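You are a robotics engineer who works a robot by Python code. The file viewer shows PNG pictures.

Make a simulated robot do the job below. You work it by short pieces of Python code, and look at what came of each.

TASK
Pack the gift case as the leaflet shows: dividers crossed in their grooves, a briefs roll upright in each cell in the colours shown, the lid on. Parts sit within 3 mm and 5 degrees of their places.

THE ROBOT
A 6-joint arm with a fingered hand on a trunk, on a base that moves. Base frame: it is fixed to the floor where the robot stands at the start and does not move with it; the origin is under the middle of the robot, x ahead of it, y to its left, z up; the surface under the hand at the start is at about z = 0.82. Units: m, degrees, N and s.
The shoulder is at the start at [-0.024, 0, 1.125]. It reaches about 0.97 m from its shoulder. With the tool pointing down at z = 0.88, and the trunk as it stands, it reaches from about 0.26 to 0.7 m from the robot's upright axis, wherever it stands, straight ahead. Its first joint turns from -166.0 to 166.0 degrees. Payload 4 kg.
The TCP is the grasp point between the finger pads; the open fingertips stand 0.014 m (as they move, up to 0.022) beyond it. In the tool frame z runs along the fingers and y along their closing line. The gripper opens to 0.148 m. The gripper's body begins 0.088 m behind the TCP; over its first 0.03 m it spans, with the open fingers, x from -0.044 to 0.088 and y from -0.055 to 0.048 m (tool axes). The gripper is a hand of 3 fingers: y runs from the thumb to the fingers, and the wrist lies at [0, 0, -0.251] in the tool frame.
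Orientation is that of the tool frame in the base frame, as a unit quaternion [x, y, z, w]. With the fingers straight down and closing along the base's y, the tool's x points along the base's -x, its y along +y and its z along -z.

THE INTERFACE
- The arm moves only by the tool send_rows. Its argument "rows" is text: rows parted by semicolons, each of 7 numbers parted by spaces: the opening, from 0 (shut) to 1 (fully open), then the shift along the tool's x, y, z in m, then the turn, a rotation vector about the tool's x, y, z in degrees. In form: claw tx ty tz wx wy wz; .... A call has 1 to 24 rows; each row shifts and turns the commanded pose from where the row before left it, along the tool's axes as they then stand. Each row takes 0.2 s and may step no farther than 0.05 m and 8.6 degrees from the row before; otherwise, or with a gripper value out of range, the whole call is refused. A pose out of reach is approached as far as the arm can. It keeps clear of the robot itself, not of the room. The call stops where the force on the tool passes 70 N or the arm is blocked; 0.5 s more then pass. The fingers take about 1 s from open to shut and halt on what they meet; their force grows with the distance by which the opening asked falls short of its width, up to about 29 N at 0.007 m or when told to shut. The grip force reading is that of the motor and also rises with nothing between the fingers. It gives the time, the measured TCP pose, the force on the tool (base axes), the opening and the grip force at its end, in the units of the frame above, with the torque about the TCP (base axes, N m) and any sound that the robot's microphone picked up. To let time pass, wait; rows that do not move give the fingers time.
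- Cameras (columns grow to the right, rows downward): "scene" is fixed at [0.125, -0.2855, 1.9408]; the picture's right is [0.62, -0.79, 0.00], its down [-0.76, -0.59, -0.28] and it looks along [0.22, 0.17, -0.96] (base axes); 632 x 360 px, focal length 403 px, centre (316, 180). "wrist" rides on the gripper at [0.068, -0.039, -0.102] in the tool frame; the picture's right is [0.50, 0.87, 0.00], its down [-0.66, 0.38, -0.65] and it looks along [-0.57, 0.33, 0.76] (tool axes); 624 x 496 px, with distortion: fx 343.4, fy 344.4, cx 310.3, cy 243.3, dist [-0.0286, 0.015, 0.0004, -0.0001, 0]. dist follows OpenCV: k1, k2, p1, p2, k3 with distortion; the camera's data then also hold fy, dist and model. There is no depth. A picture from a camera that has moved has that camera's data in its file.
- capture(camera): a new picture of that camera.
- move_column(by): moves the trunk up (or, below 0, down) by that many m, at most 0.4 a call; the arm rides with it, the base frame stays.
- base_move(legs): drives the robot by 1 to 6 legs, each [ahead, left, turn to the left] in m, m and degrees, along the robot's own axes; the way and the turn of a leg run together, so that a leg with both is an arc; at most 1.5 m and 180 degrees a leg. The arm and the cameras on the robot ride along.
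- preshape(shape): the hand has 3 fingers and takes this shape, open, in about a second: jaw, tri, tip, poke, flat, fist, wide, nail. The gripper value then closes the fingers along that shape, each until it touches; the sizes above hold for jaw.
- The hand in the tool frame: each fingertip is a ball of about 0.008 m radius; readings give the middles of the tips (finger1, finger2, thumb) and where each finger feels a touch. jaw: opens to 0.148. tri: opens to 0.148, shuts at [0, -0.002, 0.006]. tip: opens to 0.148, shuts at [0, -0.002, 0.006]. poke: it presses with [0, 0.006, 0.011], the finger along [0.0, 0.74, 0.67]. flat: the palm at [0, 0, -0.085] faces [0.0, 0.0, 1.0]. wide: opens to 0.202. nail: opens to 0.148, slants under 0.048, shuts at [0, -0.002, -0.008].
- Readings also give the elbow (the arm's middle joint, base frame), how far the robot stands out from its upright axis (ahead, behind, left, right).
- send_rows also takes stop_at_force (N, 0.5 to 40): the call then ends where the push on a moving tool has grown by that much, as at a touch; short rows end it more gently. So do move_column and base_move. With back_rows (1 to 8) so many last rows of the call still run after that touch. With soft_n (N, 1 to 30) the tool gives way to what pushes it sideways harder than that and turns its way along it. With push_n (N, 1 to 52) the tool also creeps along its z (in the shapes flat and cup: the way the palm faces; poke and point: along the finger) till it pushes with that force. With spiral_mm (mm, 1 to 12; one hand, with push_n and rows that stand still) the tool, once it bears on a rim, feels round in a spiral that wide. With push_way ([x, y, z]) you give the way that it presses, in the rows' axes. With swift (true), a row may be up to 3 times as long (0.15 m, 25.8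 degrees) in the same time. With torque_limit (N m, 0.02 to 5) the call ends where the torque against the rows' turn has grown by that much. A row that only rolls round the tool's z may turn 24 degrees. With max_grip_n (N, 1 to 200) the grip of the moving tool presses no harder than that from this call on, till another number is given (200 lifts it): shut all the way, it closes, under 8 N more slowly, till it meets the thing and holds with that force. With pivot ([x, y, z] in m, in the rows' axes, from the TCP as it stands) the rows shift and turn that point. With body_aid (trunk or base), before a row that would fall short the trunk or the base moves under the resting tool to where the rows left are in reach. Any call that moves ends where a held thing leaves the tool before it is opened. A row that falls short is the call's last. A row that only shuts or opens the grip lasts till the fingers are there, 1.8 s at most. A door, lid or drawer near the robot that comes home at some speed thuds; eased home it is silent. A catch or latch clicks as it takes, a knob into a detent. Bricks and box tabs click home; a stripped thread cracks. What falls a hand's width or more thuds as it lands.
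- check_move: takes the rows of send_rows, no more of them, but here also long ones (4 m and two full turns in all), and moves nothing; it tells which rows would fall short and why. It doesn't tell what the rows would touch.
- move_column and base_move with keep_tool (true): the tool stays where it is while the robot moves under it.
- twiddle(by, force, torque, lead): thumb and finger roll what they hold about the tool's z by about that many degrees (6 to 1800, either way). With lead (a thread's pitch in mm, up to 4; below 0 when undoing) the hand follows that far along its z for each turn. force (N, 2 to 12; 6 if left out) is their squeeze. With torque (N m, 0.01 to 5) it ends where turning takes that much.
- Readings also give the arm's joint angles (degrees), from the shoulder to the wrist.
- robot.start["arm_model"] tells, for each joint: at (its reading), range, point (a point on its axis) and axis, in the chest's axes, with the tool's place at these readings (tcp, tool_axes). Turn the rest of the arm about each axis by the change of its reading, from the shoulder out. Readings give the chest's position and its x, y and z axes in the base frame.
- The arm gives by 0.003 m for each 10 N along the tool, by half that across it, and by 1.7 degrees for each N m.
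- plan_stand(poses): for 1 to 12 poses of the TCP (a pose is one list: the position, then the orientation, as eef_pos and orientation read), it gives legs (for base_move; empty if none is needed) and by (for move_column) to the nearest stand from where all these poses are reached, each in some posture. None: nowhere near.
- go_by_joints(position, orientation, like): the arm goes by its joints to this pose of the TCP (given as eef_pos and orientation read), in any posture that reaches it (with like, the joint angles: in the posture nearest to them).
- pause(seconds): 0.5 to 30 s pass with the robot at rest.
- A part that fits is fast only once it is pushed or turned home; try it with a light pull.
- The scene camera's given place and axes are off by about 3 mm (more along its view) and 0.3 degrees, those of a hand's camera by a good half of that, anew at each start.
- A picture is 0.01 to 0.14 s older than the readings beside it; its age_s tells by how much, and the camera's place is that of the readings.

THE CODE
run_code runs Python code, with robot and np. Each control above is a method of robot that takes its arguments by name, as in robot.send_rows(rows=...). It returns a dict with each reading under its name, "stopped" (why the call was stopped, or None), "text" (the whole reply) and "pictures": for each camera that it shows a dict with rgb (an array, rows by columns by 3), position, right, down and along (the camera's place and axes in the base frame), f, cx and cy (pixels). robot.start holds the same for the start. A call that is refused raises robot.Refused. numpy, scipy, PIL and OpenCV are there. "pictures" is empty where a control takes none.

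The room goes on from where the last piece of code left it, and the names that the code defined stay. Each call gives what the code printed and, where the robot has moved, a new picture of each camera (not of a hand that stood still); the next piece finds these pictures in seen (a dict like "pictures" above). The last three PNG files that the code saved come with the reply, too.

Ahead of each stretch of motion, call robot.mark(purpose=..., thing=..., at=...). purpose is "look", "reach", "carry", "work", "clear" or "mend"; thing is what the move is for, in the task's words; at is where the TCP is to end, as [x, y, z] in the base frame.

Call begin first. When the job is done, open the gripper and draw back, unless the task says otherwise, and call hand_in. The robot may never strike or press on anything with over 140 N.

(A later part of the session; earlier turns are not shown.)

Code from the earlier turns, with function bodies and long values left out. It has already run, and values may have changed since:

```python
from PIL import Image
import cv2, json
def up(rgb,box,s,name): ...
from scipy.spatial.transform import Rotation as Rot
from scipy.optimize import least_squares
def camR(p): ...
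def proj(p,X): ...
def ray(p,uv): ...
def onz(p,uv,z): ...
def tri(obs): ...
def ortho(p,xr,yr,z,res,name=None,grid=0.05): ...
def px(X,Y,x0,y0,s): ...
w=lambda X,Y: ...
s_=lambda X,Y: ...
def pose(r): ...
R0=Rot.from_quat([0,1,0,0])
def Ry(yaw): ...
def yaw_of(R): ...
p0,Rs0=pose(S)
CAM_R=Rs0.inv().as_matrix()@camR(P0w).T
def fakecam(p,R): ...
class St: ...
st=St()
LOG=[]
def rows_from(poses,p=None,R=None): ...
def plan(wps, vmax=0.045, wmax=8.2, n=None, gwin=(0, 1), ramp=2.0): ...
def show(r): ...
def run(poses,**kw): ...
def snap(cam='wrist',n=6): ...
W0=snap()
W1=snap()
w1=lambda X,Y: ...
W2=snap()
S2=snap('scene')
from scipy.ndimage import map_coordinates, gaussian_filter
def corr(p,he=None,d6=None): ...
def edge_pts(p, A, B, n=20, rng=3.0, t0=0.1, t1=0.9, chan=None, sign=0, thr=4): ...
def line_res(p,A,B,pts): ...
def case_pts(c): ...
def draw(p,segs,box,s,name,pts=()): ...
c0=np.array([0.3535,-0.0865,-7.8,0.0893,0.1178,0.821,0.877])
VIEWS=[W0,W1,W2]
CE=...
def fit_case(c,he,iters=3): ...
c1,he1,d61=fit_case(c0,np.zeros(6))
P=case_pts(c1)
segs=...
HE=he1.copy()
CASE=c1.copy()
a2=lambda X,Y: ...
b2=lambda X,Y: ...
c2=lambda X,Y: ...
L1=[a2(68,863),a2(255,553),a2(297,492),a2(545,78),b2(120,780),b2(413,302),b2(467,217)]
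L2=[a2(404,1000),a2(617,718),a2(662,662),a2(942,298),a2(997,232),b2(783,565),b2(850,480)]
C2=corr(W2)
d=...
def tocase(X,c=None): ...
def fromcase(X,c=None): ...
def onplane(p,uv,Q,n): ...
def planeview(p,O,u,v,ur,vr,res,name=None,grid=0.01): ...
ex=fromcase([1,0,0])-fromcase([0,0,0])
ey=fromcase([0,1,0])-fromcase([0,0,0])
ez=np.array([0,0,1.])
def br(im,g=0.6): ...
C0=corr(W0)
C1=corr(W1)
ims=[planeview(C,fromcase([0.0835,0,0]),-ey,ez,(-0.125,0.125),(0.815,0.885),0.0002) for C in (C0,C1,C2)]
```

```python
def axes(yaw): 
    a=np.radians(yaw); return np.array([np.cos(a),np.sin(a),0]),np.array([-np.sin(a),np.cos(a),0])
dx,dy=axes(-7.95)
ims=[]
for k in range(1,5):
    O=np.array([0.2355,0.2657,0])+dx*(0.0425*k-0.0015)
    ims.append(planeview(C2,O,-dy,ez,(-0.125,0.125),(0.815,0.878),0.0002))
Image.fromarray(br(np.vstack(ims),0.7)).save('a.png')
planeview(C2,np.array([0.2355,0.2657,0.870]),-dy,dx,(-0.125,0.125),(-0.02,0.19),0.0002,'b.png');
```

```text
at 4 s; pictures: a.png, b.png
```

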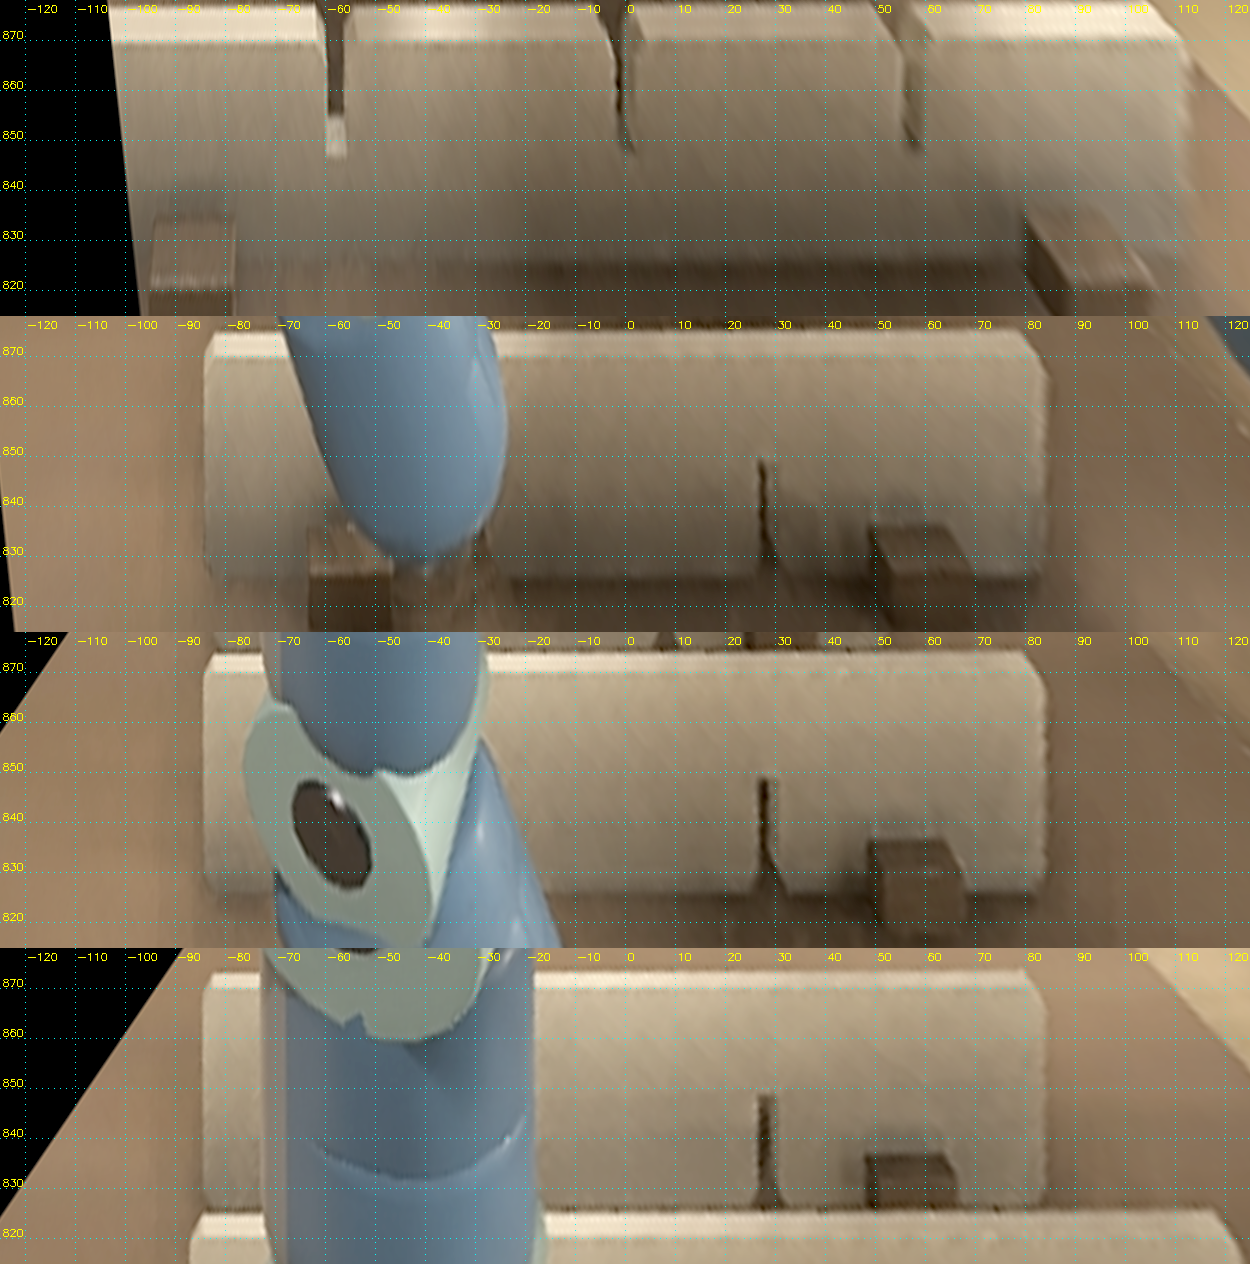

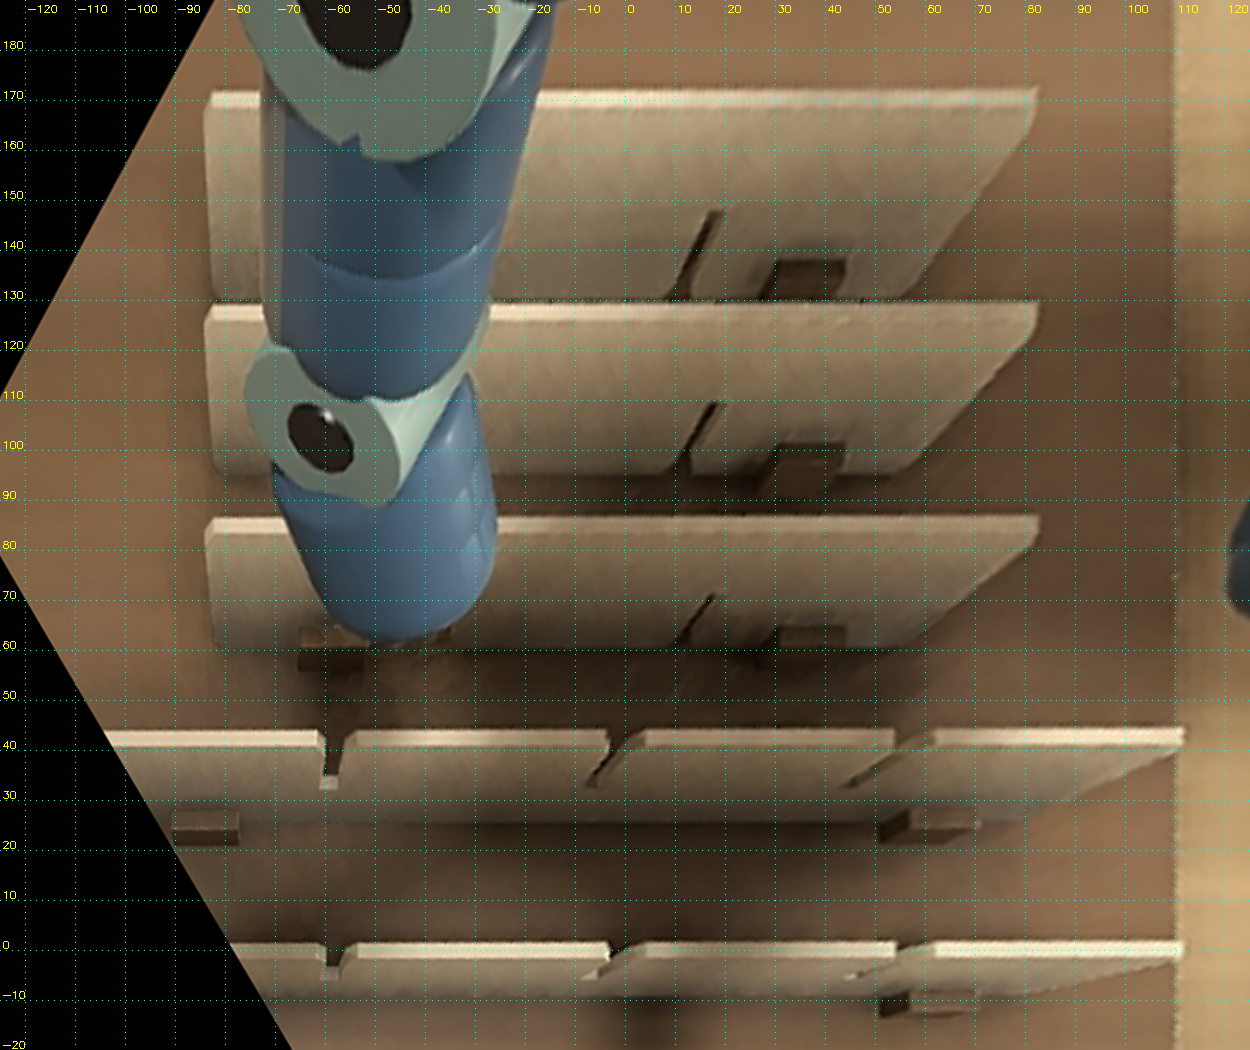

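```python
DIV0=np.array([0.2355,0.2657,0.870]); DY=-7.95
g1=DIV0+dx*0.0032
robot.mark(purpose='reach',thing='first long divider',at=[g1[0],g1[1],0.864])
r=run(plan([((g1[0],g1[1],0.895),Ry(-90+DY),0.25)],n=5))
W3=snap(); up(W3['rgb'],(0,0,624,496),2,'a.png')
```

```text
t=5.9 p=[0.2391 0.265  0.8962] yaw=-98.19 tilt=(-0.06,0.25) F=[0.0, 0.5, 0.5] T=[-0.04, 0.03, 0.03] w=0.0423 gf=0.0 stop=None
   err mm [ 0.4 -0.3  1.2] rot [ 0.25  0.06 -0.24] q [-45.8, 20.5, 0.0, 129.9, -12.7, 24.7, 65.2] tips [[0.023, 0.0131, 0.0049], [-0.0232, 0.013, 0.0043], [0.0001, -0.0273, 0.0051]]
at 6 s; pictures: scene, wrist, a.png
```

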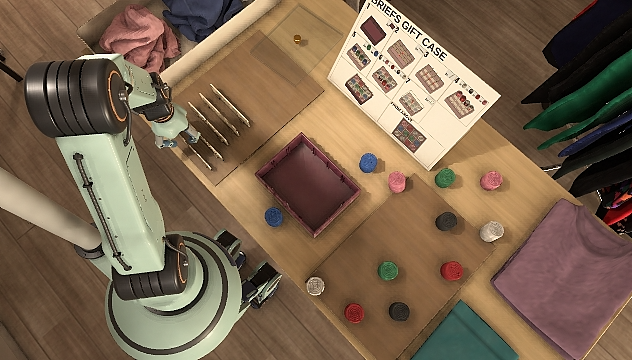

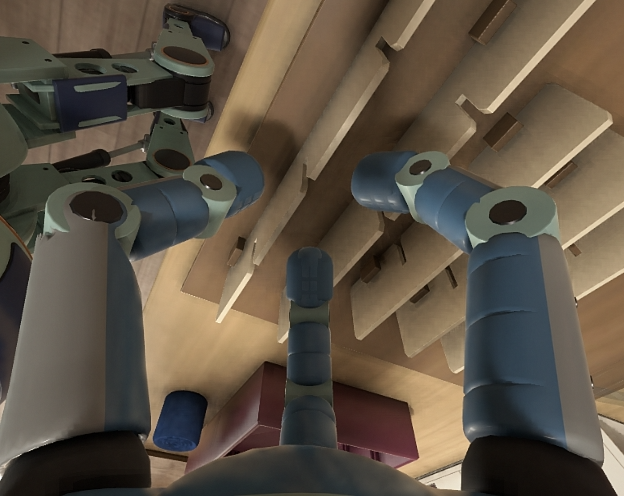

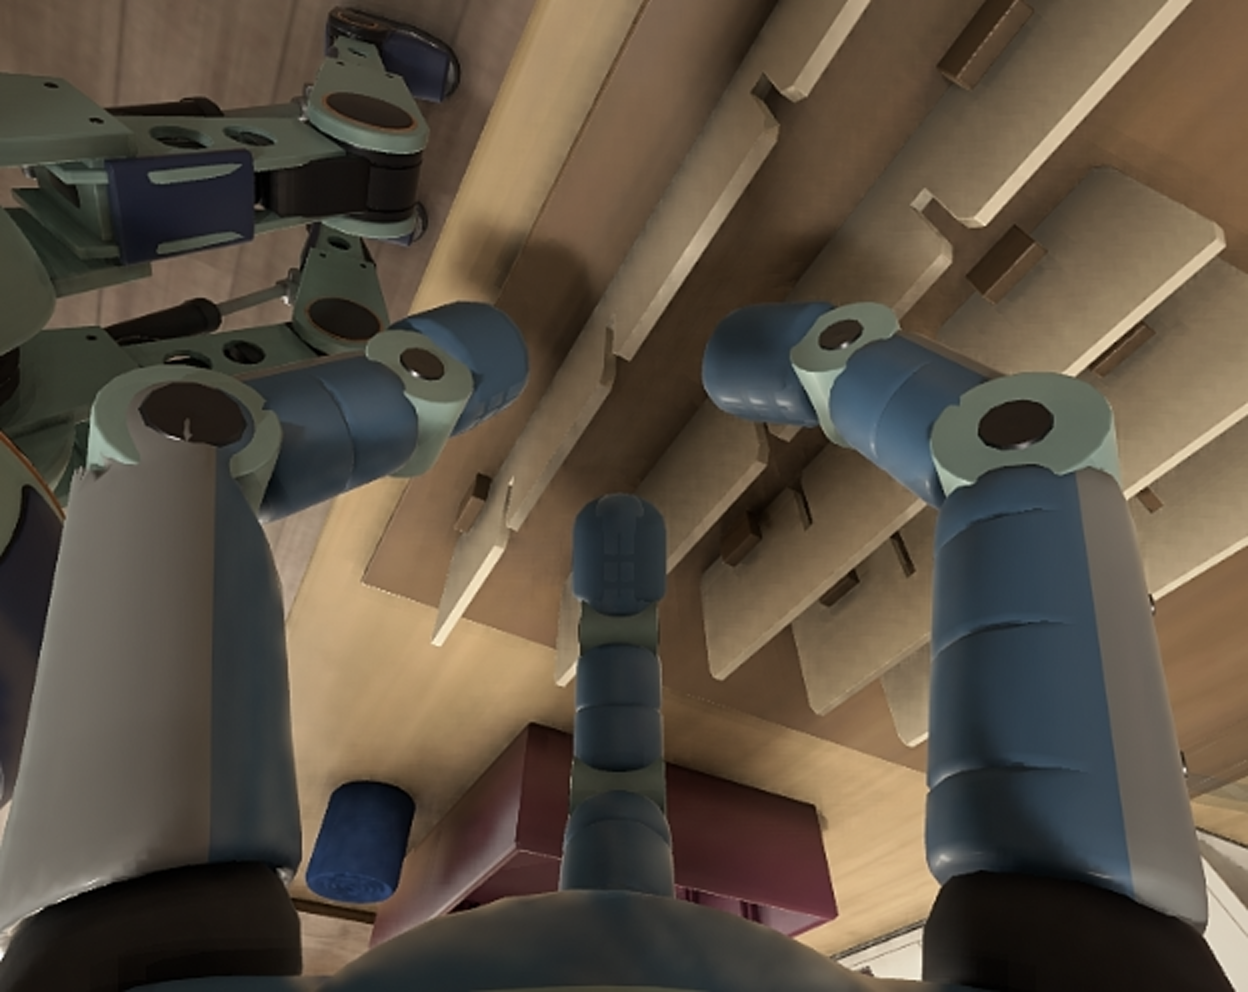

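```python
C3=corr(W3)
planeview(C3,np.array([0.2355,0.2657,0.870]),-dy,dx,(-0.125,0.125),(-0.02,0.10),0.0002,'a.png');
up(W3['rgb'],(200,200,320,330),8,'b.png'); up(W3['rgb'],(280,0,500,200),5,'c.png')
```

```text
at 6 s; pictures: a.png, b.png, c.png
```

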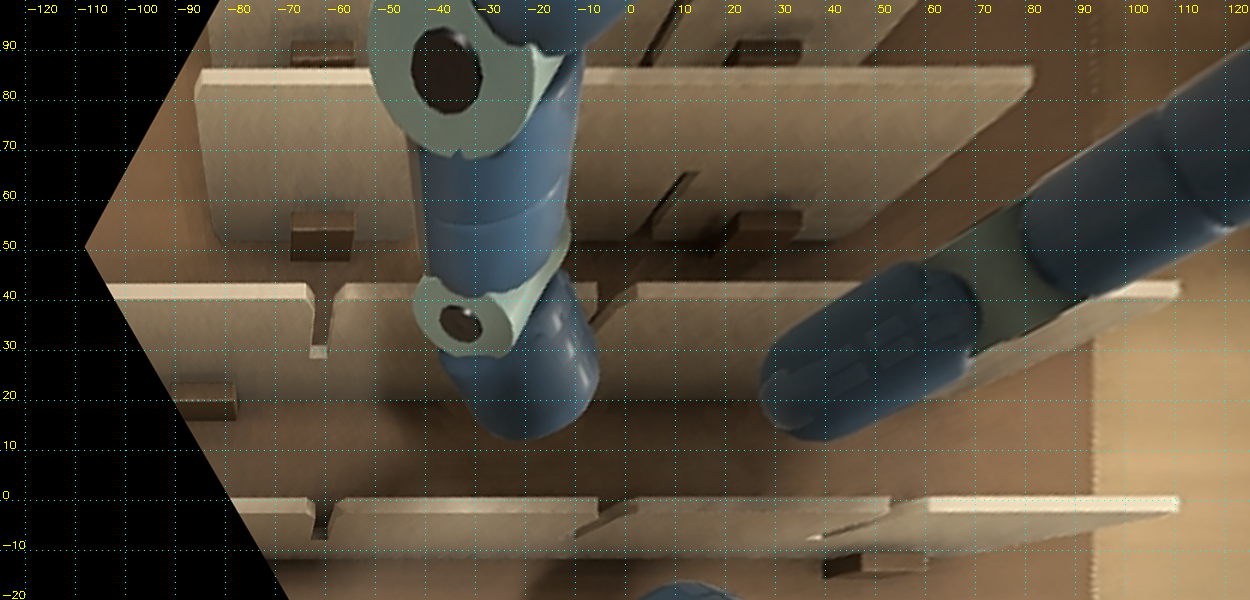

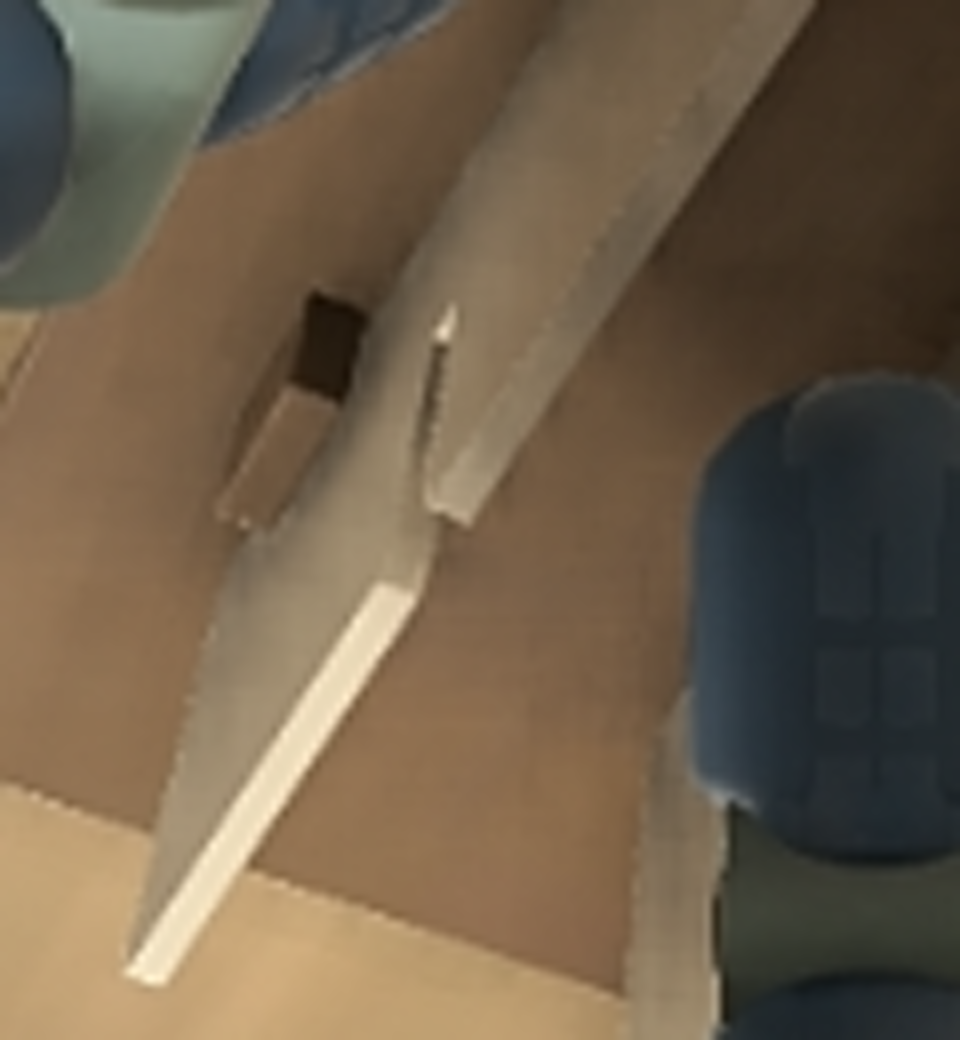

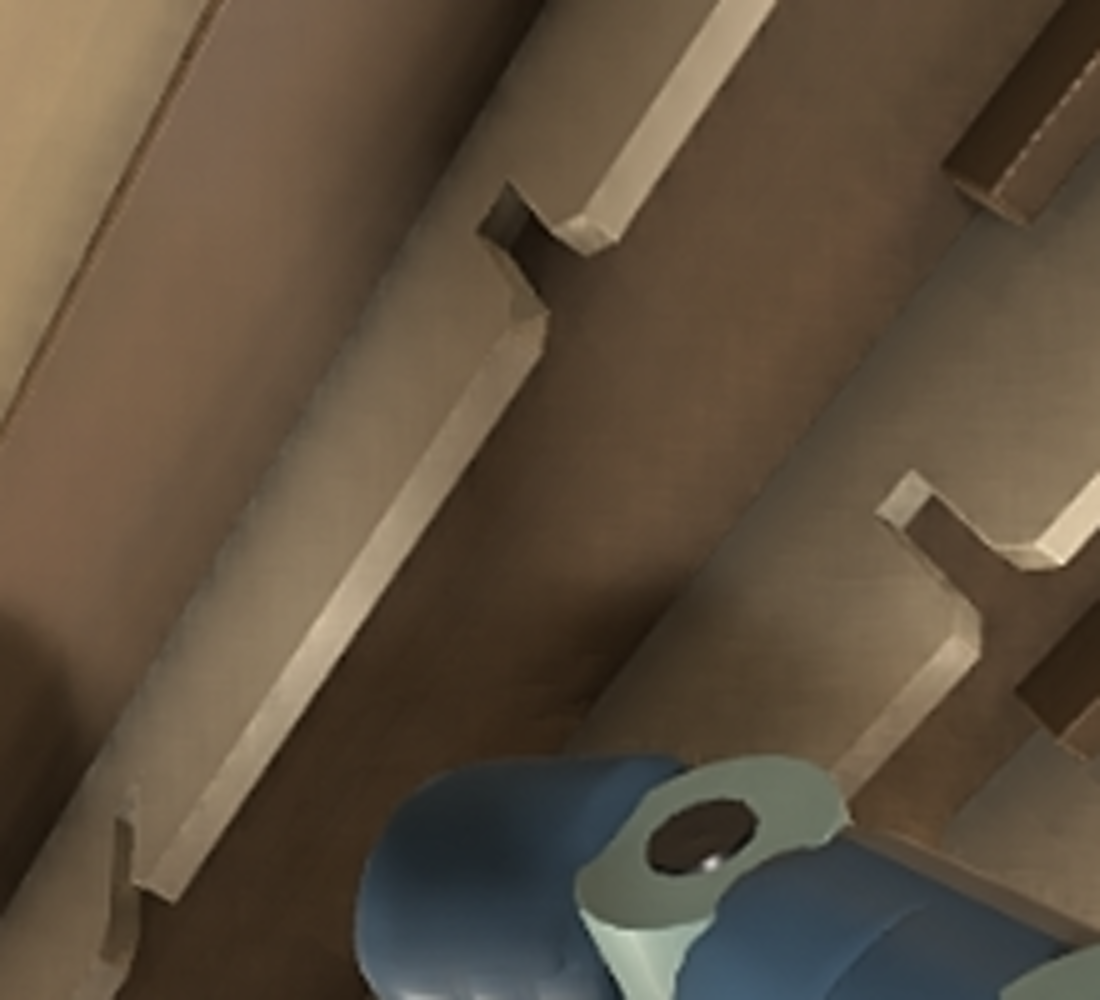

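```python
b3=lambda X,Y:px(X,Y,200,200,8); c3=lambda X,Y:px(X,Y,280,0,5)
f2=lambda X,Y:px(X,Y,0,0,2)
VIEWS=[W0,W1,W2,W3]
CE=[e for e in CE if not (e[0]<=1 and e[1:3] in(('NRb','NLb'),('NRb','FRb'))) and e[:3]!=(2,'NLb','NRb')]
CE+=[(3,'FLb','NLb',.05,.4),(3,'FL','FLb',.15,.85),(3,'NL','FL',.75,.95)]
# tracks: list of [(view,uv),...]
TR=[[(2,a2(68,863)),(3,b3(146,978))],[(2,a2(255,553)),(3,b3(396,590))],[(2,a2(297,492)),(3,b3(452,514))],
    [(2,b2(120,780)),(3,c3(158,892))],[(2,b2(413,302)),(3,c3(530,333))],[(2,b2(467,217)),(3,c3(603,228))],
    [(2,b2(783,565)),(3,c3(965,650))],[(2,b2(850,480)),(3,c3(1050,552))],
    [(2,b2(790,167)),(3,c3(942,167))],[(2,b2(848,218)),(3,c3(1025,225))],[(2,b2(759,424)),(3,c3(913,470))],[(2,b2(730,462)),(3,c3(876,512))],
    [(2,b2(412,174)),(3,c3(509,181))],[(2,b2(385,218)),(3,c3(476,232))],[(2,a2(178,410)),(3,b3(310,290))]]
def bundle(c,he,iters=2,sp=0.0002,sr=0.0005):
    nv=len(VIEWS); d6=np.zeros((nv,6)); X=np.array([tri([(corr(VIEWS[i],he),uv) for i,uv in t])[0] for t in TR])
    for it in range(iters):
        P=case_pts(c); cams=[corr(v,he,d) for v,d in zip(VIEWS,d6)]
        E=[edge_pts(cams[i],P[a],P[b],16,3 if it==0 else 2,t0,t1,chan=np.array([-0.3,1,-0.3])) for i,a,b,t0,t1 in CE]
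        def f(x,det=False):
            P=case_pts(x[:7]); dd=x[13:13+6*nv].reshape(-1,6); X=x[13+6*nv:].reshape(-1,3); cams=[corr(v,x[7:13],d) for v,d in zip(VIEWS,dd)]
            r=[line_res(cams[i],P[a],P[b],e)/0.6 for (i,a,b,_,_),e in zip(CE,E)]
            q=[np.concatenate([(proj(cams[i],Xk)-uv)/0.35 for i,uv in t]) for Xk,t in zip(X,TR)]
            if det: return r,q
            return np.concatenate(r+q+[x[7:10]/0.0017,x[10:13]/0.004,(dd[:,:3]/sp).ravel(),(dd[:,3:]/sr).ravel()])
        o=least_squares(f,np.r_[c,he,d6.ravel(),X.ravel()],loss='soft_l1',x_scale='jac'); c=o.x[:7]; he=o.x[7:13]; d6=o.x[13:13+6*nv].reshape(-1,6); X=o.x[13+6*nv:].reshape(-1,3)
    r,q=f(o.x,True)
    print([(e[:3],round(float(a.mean())*.6,2)) for e,a in zip(CE,r) if len(a)])
    print([ (a*.35).round(1).tolist() for a in q]); print('cost',o.cost)
    print('sd',np.sqrt(np.diag(np.linalg.inv(o.jac.T@o.jac)))[:13]*1000)
    return c,he,d6,X
c2_,he2,d62,X=bundle(CASE,HE); print(c2_,he2*1000); print(d62*1000)
print(np.c_[(X-DIV0)@-dy,(X-DIV0)@dx,X[:,2]])
```

```text
[((0, 'FR', 'FL'), 0.13), ((0, 'FL', 'NL'), -0.05), ((0, 'NL', 'NLb'), 0.12), ((0, 'FR', 'FRb'), -0.01), ((1, 'NR', 'FR'), -0.01), ((1, 'FR', 'FL'), -0.1), ((1, 'FL', 'NL'), 0.14), ((1, 'NL', 'NLb'), -0.15), ((1, 'NR', 'NRb'), -0.05), ((2, 'FLb', 'NLb'), -0.26), ((2, 'FL', 'FLb'), 0.17), ((2, 'NR', 'FR'), -0.07), ((2, 'FL', 'FR'), 0.32), ((3, 'FLb', 'NLb'), 0.19), ((3, 'FL', 'FLb'), 0.05), ((3, 'NL', 'FL'), 0.27)]
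[[-0.0, -0.0, 0.0, 0.0], [-0.1, -0.0, 0.0, 0.0], [-0.2, -0.0, 0.1, 0.0], [-0.5, -0.0, 0.3, 0.0], [0.6, -1.3, -0.2, 0.3], [0.2, -1.6, -0.1, 0.3], [0.1, -0.1, -0.1, 0.1], [-0.1, 0.1, 0.0, -0.1], [-0.0, 0.3, 0.0, -0.2], [0.0, -0.1, -0.0, 0.1], [-0.1, 0.2, 0.1, -0.1], [-0.1, 0.1, 0.0, -0.1], [-0.1, 0.2, 0.0, -0.1], [-0.0, 0.1, 0.0, -0.0], [-0.2, -0.1, 0.1, 0.0]]
cost 41.50947645882006
sd [  0.5656   0.7698 200.3698   0.2246   0.2805   1.9542   1.8891   1.2166   1.287    1.4117   1.5129   1.9613   2.862 ]
[ 0.354  -0.0888 -7.7996  0.0895  0.1177  0.8205  0.8787] [-0.0192 -0.1653 -0.151  -3.9656 -3.1796 -8.7664]
[[ 0.036   0.0231 -0.0456  0.0425  0.012  -0.1793]
 [-0.0672 -0.0184  0.0289  0.0179  0.1008  0.1268]
 [-0.2276  0.8098  0.3169 -0.6385 -0.0989 -0.0088]
 [ 0.3954 -1.8464 -0.2387  0.2594  0.1521  0.0718]]
[[ 0.11    0.0006  0.872 ]
 [ 0.0619  0.0004  0.8714]
 [ 0.0526  0.0005  0.8725]
 [-0.004   0.0002  0.8715]
 [-0.0538  0.0003  0.8713]
 [-0.0616 -0.001   0.8765]
 [-0.0531  0.0426  0.8715]
 [-0.0616  0.0435  0.8696]
 [-0.0779  0.0359  0.8264]
 [-0.0775  0.0391  0.8402]
 [-0.0595  0.0412  0.8486]
 [-0.0553  0.0412  0.8482]
 [-0.059  -0.0003  0.8447]
 [-0.0548 -0.0005  0.8452]
 [ 0.0783 -0.0067  0.8275]]
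at 6 s; pictures: none, as the robot has not moved
```

```python
for r in LOG:
    p,R=pose(r); w_=r['pictures']['wrist']
    print(r['robot x, y, heading'],r['chest position'],r['chest axes'],r['orientation'],w_['position'],w_['age_s'])
for Wk in VIEWS:
    p,R=Wk['tcp']; print(Wk['position'],R.inv().apply(Wk['position']-p),Rot.from_matrix(CAM_R.T@R.inv().as_matrix()@camR(Wk).T).as_rotvec(degrees=True),Wk['age_s'])
d=np.abs(LOG[-1]['pictures']['wrist']['rgb'].astype(int)-W3['rgb']).max(2); print(d.mean(),d.max())
rc=robot.capture(camera='wrist'); print(rc['text'])
S3=snap('scene')
Image.fromarray(np.clip(128+3*(LOG[-1]['pictures']['wrist']['rgb'].astype(int)-W3['rgb']),0,255).astype(np.uint8)).save('a.png')
Image.fromarray(np.clip(128+3*(S3['rgb'].astype(int)-S2['rgb']),0,255).astype(np.uint8)).resize((1264,720)).save('b.png')
```

```text
Traceback (most recent call last):
  File "code16", line 3, in <module>
    p,R=pose(r); w_=r['pictures']['wrist']
                    ~~~~~~~~~~~~~^^^^^^^^^
KeyError: 'wrist'
at 6 s; pictures: none, as the robot has not moved
```

```python
for r in LOG:
    print(r['robot x, y, heading'],r['chest position'],r['chest axes'],r['orientation'])
for Wk in VIEWS:
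    p,R=Wk['tcp']; print(Wk['position'],R.inv().apply(Wk['position']-p),Rot.from_matrix(CAM_R.T@R.inv().as_matrix()@camR(Wk).T).as_rotvec(degrees=True),Wk['age_s'])
rc=robot.capture(camera='wrist'); print(rc['text']); print(rc.keys(), rc['pictures']['wrist']['position'],seen['wrist']['position'])
S3=snap('scene')
Image.fromarray(np.clip(128+3*(seen['wrist']['rgb'].astype(int)-W3['rgb']),0,255).astype(np.uint8)).save('a.png')
Image.fromarray(np.clip(128+3*(S3['rgb'].astype(int)-S2['rgb']),0,255).astype(np.uint8)).resize((1264,720)).save('b.png')
```

```text
[-0.0012, -0.0001, 0.2] [-0.0545, -0.0001, 1.1296] [[0.9912, 0.0, -0.1323], [0.0, 1.0, 0.0], [0.1323, 0.0, 0.9912]] [0.34, 0.94, -0.001, -0.001]
[-0.0012, -0.0001, 0.2] [-0.0546, -0.0002, 1.1296] [[0.9912, 0.0, -0.1322], [0.0, 1.0, 0.0001], [0.1322, -0.0001, 0.9912]] [0.753, 0.658, 0.002, 0.0]
[-0.0012, -0.0001, 0.2] [-0.0546, -0.0002, 1.1296] [[0.9912, 0.0, -0.1322], [0.0, 1.0, 0.0001], [0.1322, -0.0001, 0.9912]] [0.756, 0.655, 0.001, -0.002]
[ 0.1677 -0.2921  1.223 ] [ 0.0685 -0.0403 -0.1024] [ 0. -0.  0.] 0.033
[ 0.1982 -0.042   1.1443] [ 0.0679 -0.0394 -0.1035] [ 0.1732 -0.3415  0.0143] 0.04
[0.2037 0.3435 1.0685] [ 0.0661 -0.0379 -0.1028] [ 0.2584 -0.1234 -0.0097] 0.043
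[0.2086 0.3392 0.9986] [ 0.0695 -0.0409 -0.102 ] [ 0.1306 -0.0756 -0.0436] 0.015
taken
dict_keys(['stopped', 'text', 'taken', 'pictures']) [0.2086 0.3392 0.9986] [0.2086 0.3392 0.9986]
at 6 s; pictures: a.png, b.png
```

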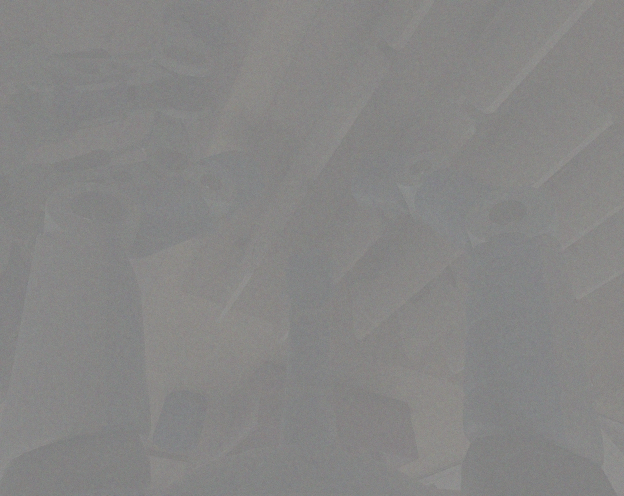

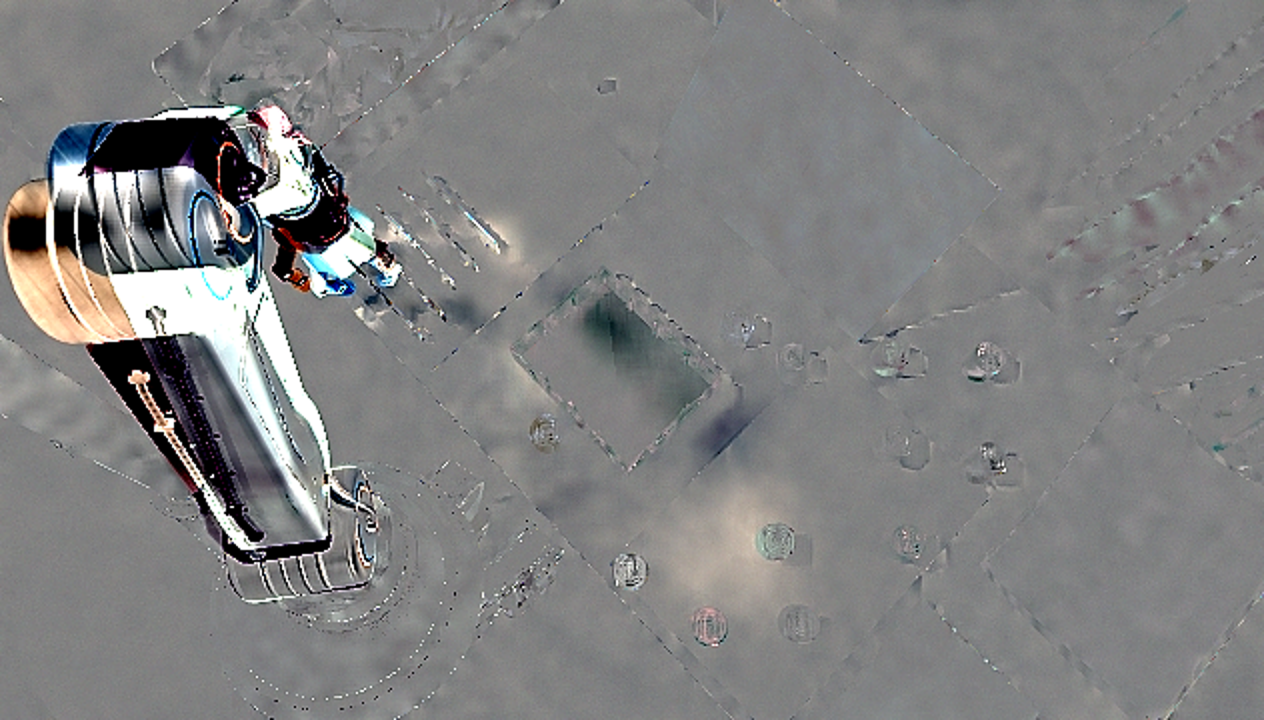

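```python
W0['cmd']=(p0,R0); W1['cmd']=(np.array([0.275,-0.055,1.04]),Ry(-40)); W2['cmd']=(np.array([0.234,0.272,0.965]),Ry(-97.7)); W3['cmd']=(st.p.copy(),st.R)
def snap(cam='wrist',n=6):
    cs=[robot.capture(camera=cam)['pictures'][cam] for i in range(n)]
    d=dict(cs[-1]); d['rgb']=np.mean([c['rgb'] for c in cs],0).round().astype(np.uint8); d['tcp']=pose(st.last); d['tips']=st.last['fingertips']; d['cmd']=(st.p.copy(),st.R)
    return d
GT=np.array([0.068,-0.0393,-0.1024]); GR=Rot.from_matrix(CAM_R)*Rot.from_rotvec([0.14,-0.135,-0.01],degrees=True)
print(GR.as_matrix().T)
BIAS=np.array([-0.0002,0.0,0.0009])
def fused(v,wc=2.0):
    Rc=Rot.from_matrix(camR(v).T)*GR.inv()
    Rf=Rot.concatenate([v['cmd'][1],v['tcp'][1],Rc]).mean(weights=[wc,1,1.5])
    pc=v['position']-Rf.apply(GT)
    pf=(wc*(v['cmd'][0]+BIAS)+v['tcp'][0]+0.7*pc)/(wc+1.7)
    return pf,Rf
def camat(v,p,R,he=None):
    he=HE if he is None else he
    Rg=R*GR; pos=p+R.apply(GT)+Rg.apply(he[:3]); M=(Rg*Rot.from_rotvec(he[3:])).as_matrix()
    d=dict(v); d.update(position=pos,right=M[:,0],down=M[:,1],along=M[:,2]); d['T']=(p,R); return d
def corr(v,he=None,d6=None):
    if 'dist' not in v: return v
    if 'fz' not in v: v['fz']=fused(v)
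    p,R=v['fz']
    if d6 is not None: p=p+d6[:3]; R=Rot.from_rotvec(d6[3:])*R
    return camat(v,p,R,he)
for v in VIEWS:
    Rc=Rot.from_matrix(camR(v).T)*GR.inv()
    print(((v['tcp'][0]-v['cmd'][0])*1000).round(1),((v['position']-Rc.apply(GT)-v['cmd'][0])*1000).round(1),(v['tcp'][1]*v['cmd'][1].inv()).as_rotvec(degrees=True).round(2),(Rc*v['cmd'][1].inv()).as_rotvec(degrees=True).round(2))
del TR[4:6]
c2_,he2,d62,X=bundle(CASE,HE,sp=0.0004,sr=0.0015); print(c2_,he2*1000); print(d62*1000)
print(np.c_[(X-DIV0)@-dy,(X-DIV0)@dx,X[:,2]])
```

```text
[[ 0.4998  0.8661 -0.0013]
 [-0.6564  0.3778 -0.6531]
 [-0.5652  0.3272  0.7573]]
[0. 0. 0.] [-0.4 -0.6  0.2] [-0.11  0.    0.  ] [ 0.05 -0.07  0.08]
[ 0.3 -0.3  0.6] [ 0.2 -0.9  1.7] [-0.07  0.15  0.23] [-0.2   0.2   0.08]
[-1.3  1.2  0.6] [-0.2 -0.7  0.8] [ 0.15 -0.17 -0.  ] [ 0.26 -0.14  0.  ]
[ 0.4 -0.3  1.2] [-0.8  1.5  0.9] [ 0.25  0.06 -0.24] [ 0.25  0.04 -0.17]
[((0, 'FR', 'FL'), 0.1), ((0, 'FL', 'NL'), -0.03), ((0, 'NL', 'NLb'), 0.09), ((0, 'FR', 'FRb'), -0.04), ((1, 'NR', 'FR'), -0.04), ((1, 'FR', 'FL'), -0.1), ((1, 'FL', 'NL'), 0.11), ((1, 'NL', 'NLb'), -0.11), ((1, 'NR', 'NRb'), -0.04), ((2, 'FLb', 'NLb'), -0.31), ((2, 'FL', 'FLb'), 0.19), ((2, 'NR', 'FR'), -0.01), ((2, 'FL', 'FR'), 0.25), ((3, 'FLb', 'NLb'), 0.22), ((3, 'FL', 'FLb'), 0.0), ((3, 'NL', 'FL'), 0.21)]
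[[0.1, 0.0, -0.1, -0.0], [0.1, 0.0, -0.1, -0.0], [-0.0, -0.0, 0.0, 0.0], [-0.2, -0.0, 0.1, 0.0], [0.2, -0.2, -0.1, 0.1], [-0.0, 0.0, 0.0, -0.0], [-0.0, 0.3, 0.0, -0.2], [0.0, -0.1, -0.0, 0.1], [-0.0, 0.1, 0.0, -0.0], [0.0, -0.0, -0.0, 0.0], [-0.0, 0.1, 0.0, -0.1], [0.0, -0.1, -0.0, 0.0], [-0.1, -0.0, 0.1, 0.0]]
cost 17.332297514180688
sd [  0.8992   1.0628 253.1374   0.2763   0.3437   2.1297   2.056    1.6126   1.4752   1.5481   1.9477   2.5014   3.5324]
[ 0.3541 -0.0889 -7.7783  0.0894  0.1176  0.8202  0.8785] [-1.3971  0.3123  0.2962 -2.0543 -0.9565 -8.3437]
[[ 0.0414  0.2405 -0.2009  0.6175  0.239  -0.5435]
 [-0.1109 -0.4562  0.5421 -0.9855  0.0558  0.4923]
 [ 0.0821  0.2264  0.1253 -0.77   -1.0492  1.3115]
 [-0.0148 -0.1059 -0.3465  0.637   1.2462 -0.6271]]
[[ 0.1103  0.0002  0.8718]
 [ 0.0623 -0.0001  0.8714]
 [ 0.0529 -0.      0.8726]
 [-0.0037 -0.0005  0.8719]
 [-0.0529  0.0409  0.8733]
 [-0.0612  0.0418  0.8715]
 [-0.0773  0.0339  0.8296]
 [-0.0769  0.0372  0.8429]
 [-0.0592  0.0394  0.851 ]
 [-0.0551  0.0395  0.8505]
 [-0.0588 -0.0023  0.851 ]
 [-0.0548 -0.0024  0.8509]
 [ 0.0789 -0.007   0.8272]]
at 6 s; pictures: none, as the robot has not moved
```

```python
HE=he2.copy(); CASE=c2_.copy()
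pl=plan([((g1[0],g1[1],0.863),Ry(-90+DY),0.2)],n=4)
pl+=[(pl[-1][0],pl[-1][1],0.0)]
r=run(pl,max_grip_n=20)
print(r['text'])
W4=snap(); up(W4['rgb'],(150,0,500,400),3,'a.png')
```

```text
t=8.5 p=[0.2383 0.2659 0.863 ] yaw=-98.19 tilt=(-0.06,0.25) F=[0.5, -0.3, -0.4] T=[0.05, 0.01, -0.02] w=0.0026 gf=20.7 stop=None
   err mm [-0.4  0.6  0. ] rot [ 0.25  0.06 -0.24] q [-45.3, 25.3, 0.0, 130.0, -15.5, 19.9, 67.8] tips [[0.0068, 0.0041, 0.0046], [-0.0052, 0.0028, 0.0049], [0.0005, -0.0105, 0.0057]]
    touch: [-, -, [-0.0005, -0.0058, 0.0044]]
clock: 8.5
eef_pos: [0.2383, 0.2659, 0.863]
orientation: [0.756, 0.655, 0.001, -0.002]
contact_force: [0.5, -0.3, -0.4]
torque: [0.05, 0.01, -0.02]
width: 0.0026
finger_force: 20.7
shape: jaw
fingertips: [[0.0068, 0.0041, 0.0046], [-0.0052, 0.0028, 0.0049], [0.0005, -0.0105, 0.0057]]
touch: [-, -, [-0.0005, -0.0058, 0.0044]]
joint angles: [-45.3, 25.3, 0.0, 130.0, -15.5, 19.9, 67.8]
elbow: [0.1532, 0.1367, 1.4282]
joints allow a turn about the tool's z of: [100.0, -240.0]
trunk travel left (down, up): [-0.275, 0.042]
robot x, y, heading: [-0.0012, -0.0001, 0.2]
stands out: [0.295, 0.278, 0.365, 0.26]
chest position: [-0.0545, -0.0001, 1.1296]
chest axes: [[0.9912, 0.0, -0.1323], [0.0, 1.0, 0.0], [0.1323, 0.0, 0.9912]]
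at 8 s; pictures: scene, wrist, a.png
```

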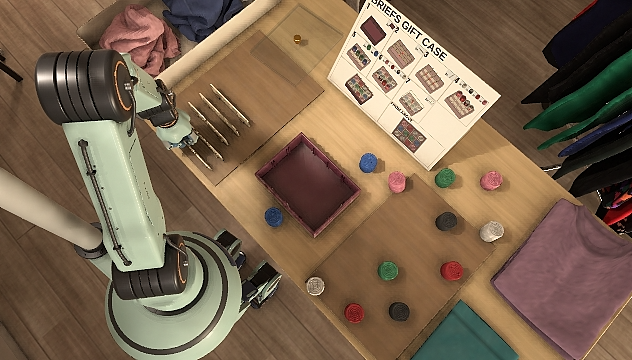

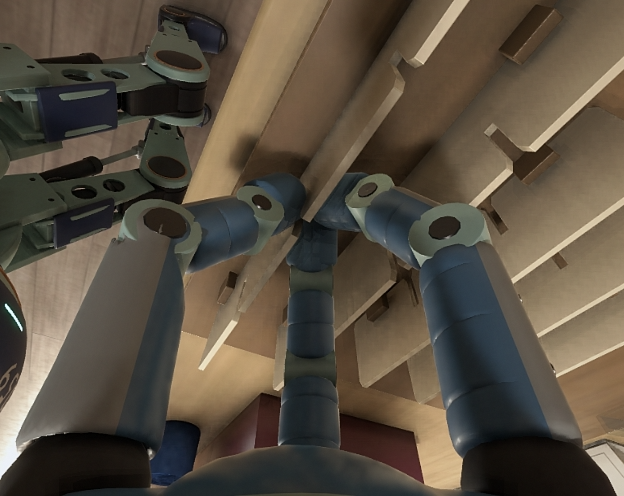

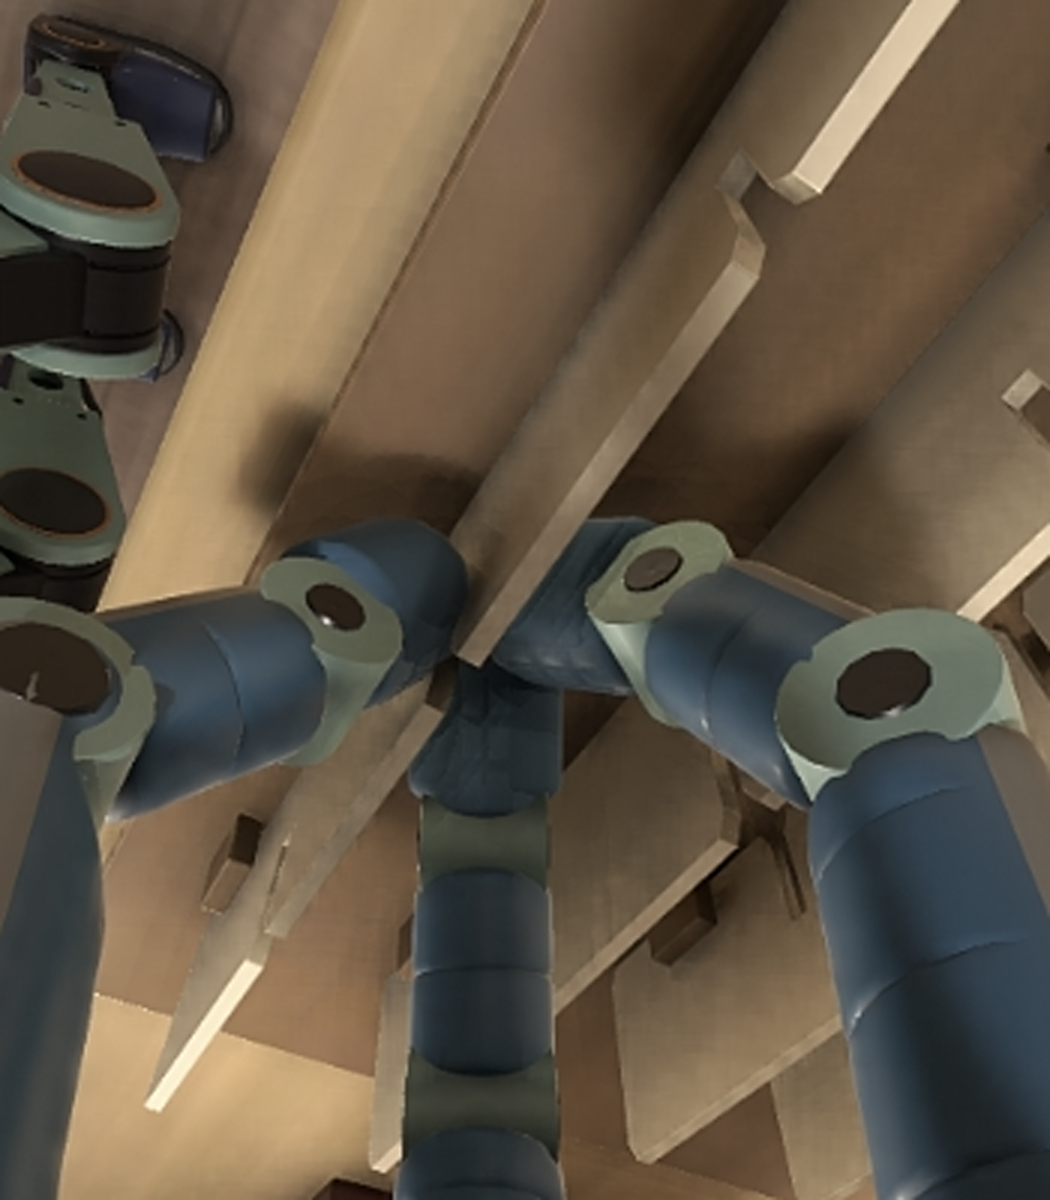

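```python
PIT=0.0575
tg=fromcase([PIT/2+0.0032,0,0.930]); RT=Ry(-90+CASE[2])
robot.mark(purpose='carry',thing='first long divider',at=[tg[0],tg[1],0.864])
p_=st.p.copy()
pl=plan([(p_+[0,0,0.03],st.R,0),(p_+[0.02,-0.04,0.078],st.R,0),(tg+[-0.02,0.05,0.018],RT,0),(tg,RT,0)],vmax=0.04,ramp=3)
print(len(pl))
r=run(pl)
W5=snap(); up(W5['rgb'],(100,0,550,450),2.6,'a.png')
```

```text
15
t=11.9 p=[ 0.3878 -0.0938  0.9291] yaw=-97.54 tilt=(0.02,0.32) F=[-0.3, 0.4, -0.5] T=[0.02, -0.01, -0.01] w=0.0014 gf=20.0 stop=None
   err mm [ 2.1 -0.6 -0.9] rot [ 0.32 -0.02  0.24] q [13.3, 18.5, 0.0, 120.2, 3.6, 34.0, -8.6] tips [[0.0062, 0.0044, 0.0051], [-0.0042, 0.0038, 0.0053], [-0.0001, -0.0052, 0.0046]]
    touch: [-, -, [-0.0001, -0.0049, 0.0049]]
at 12 s; pictures: scene, wrist, a.png
```

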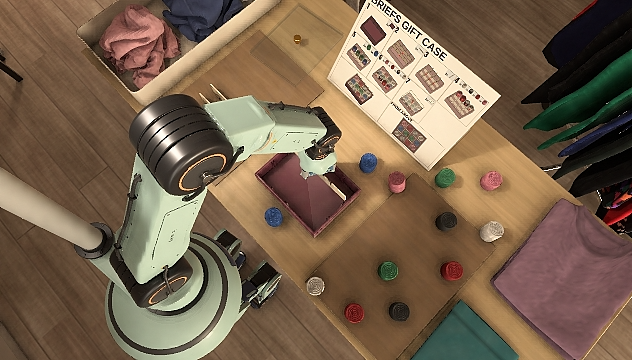

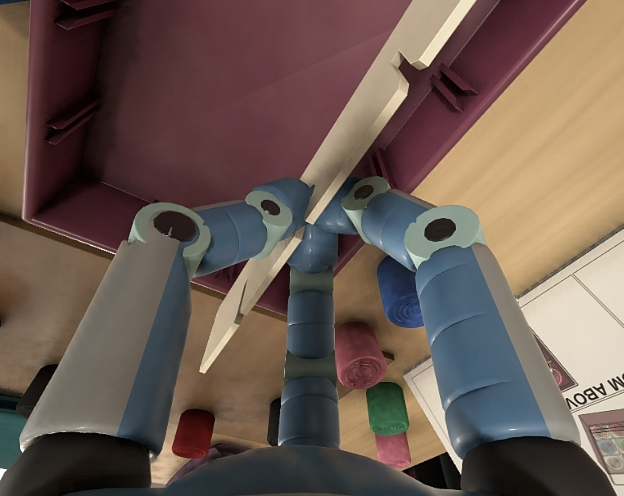

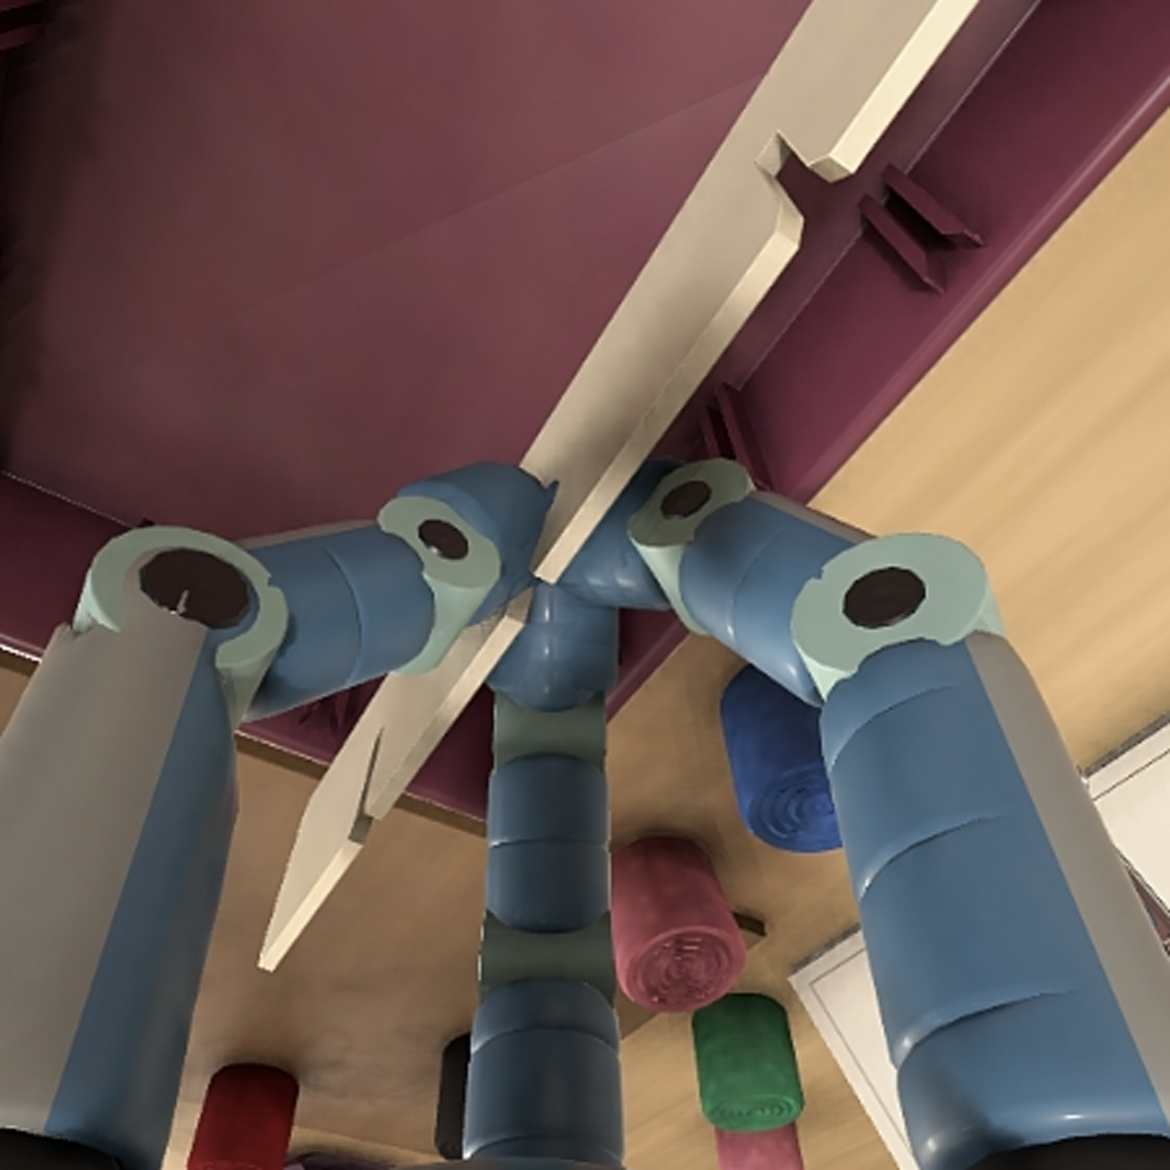

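```python
up(W5['rgb'],(370,0,490,120),9,'a.png'); up(W5['rgb'],(190,215,320,385),6,'b.png'); up(br(W5['rgb'],0.7),(10,0,150,260),4,'c.png')
```

```text
at 12 s; pictures: a.png, b.png, c.png
```

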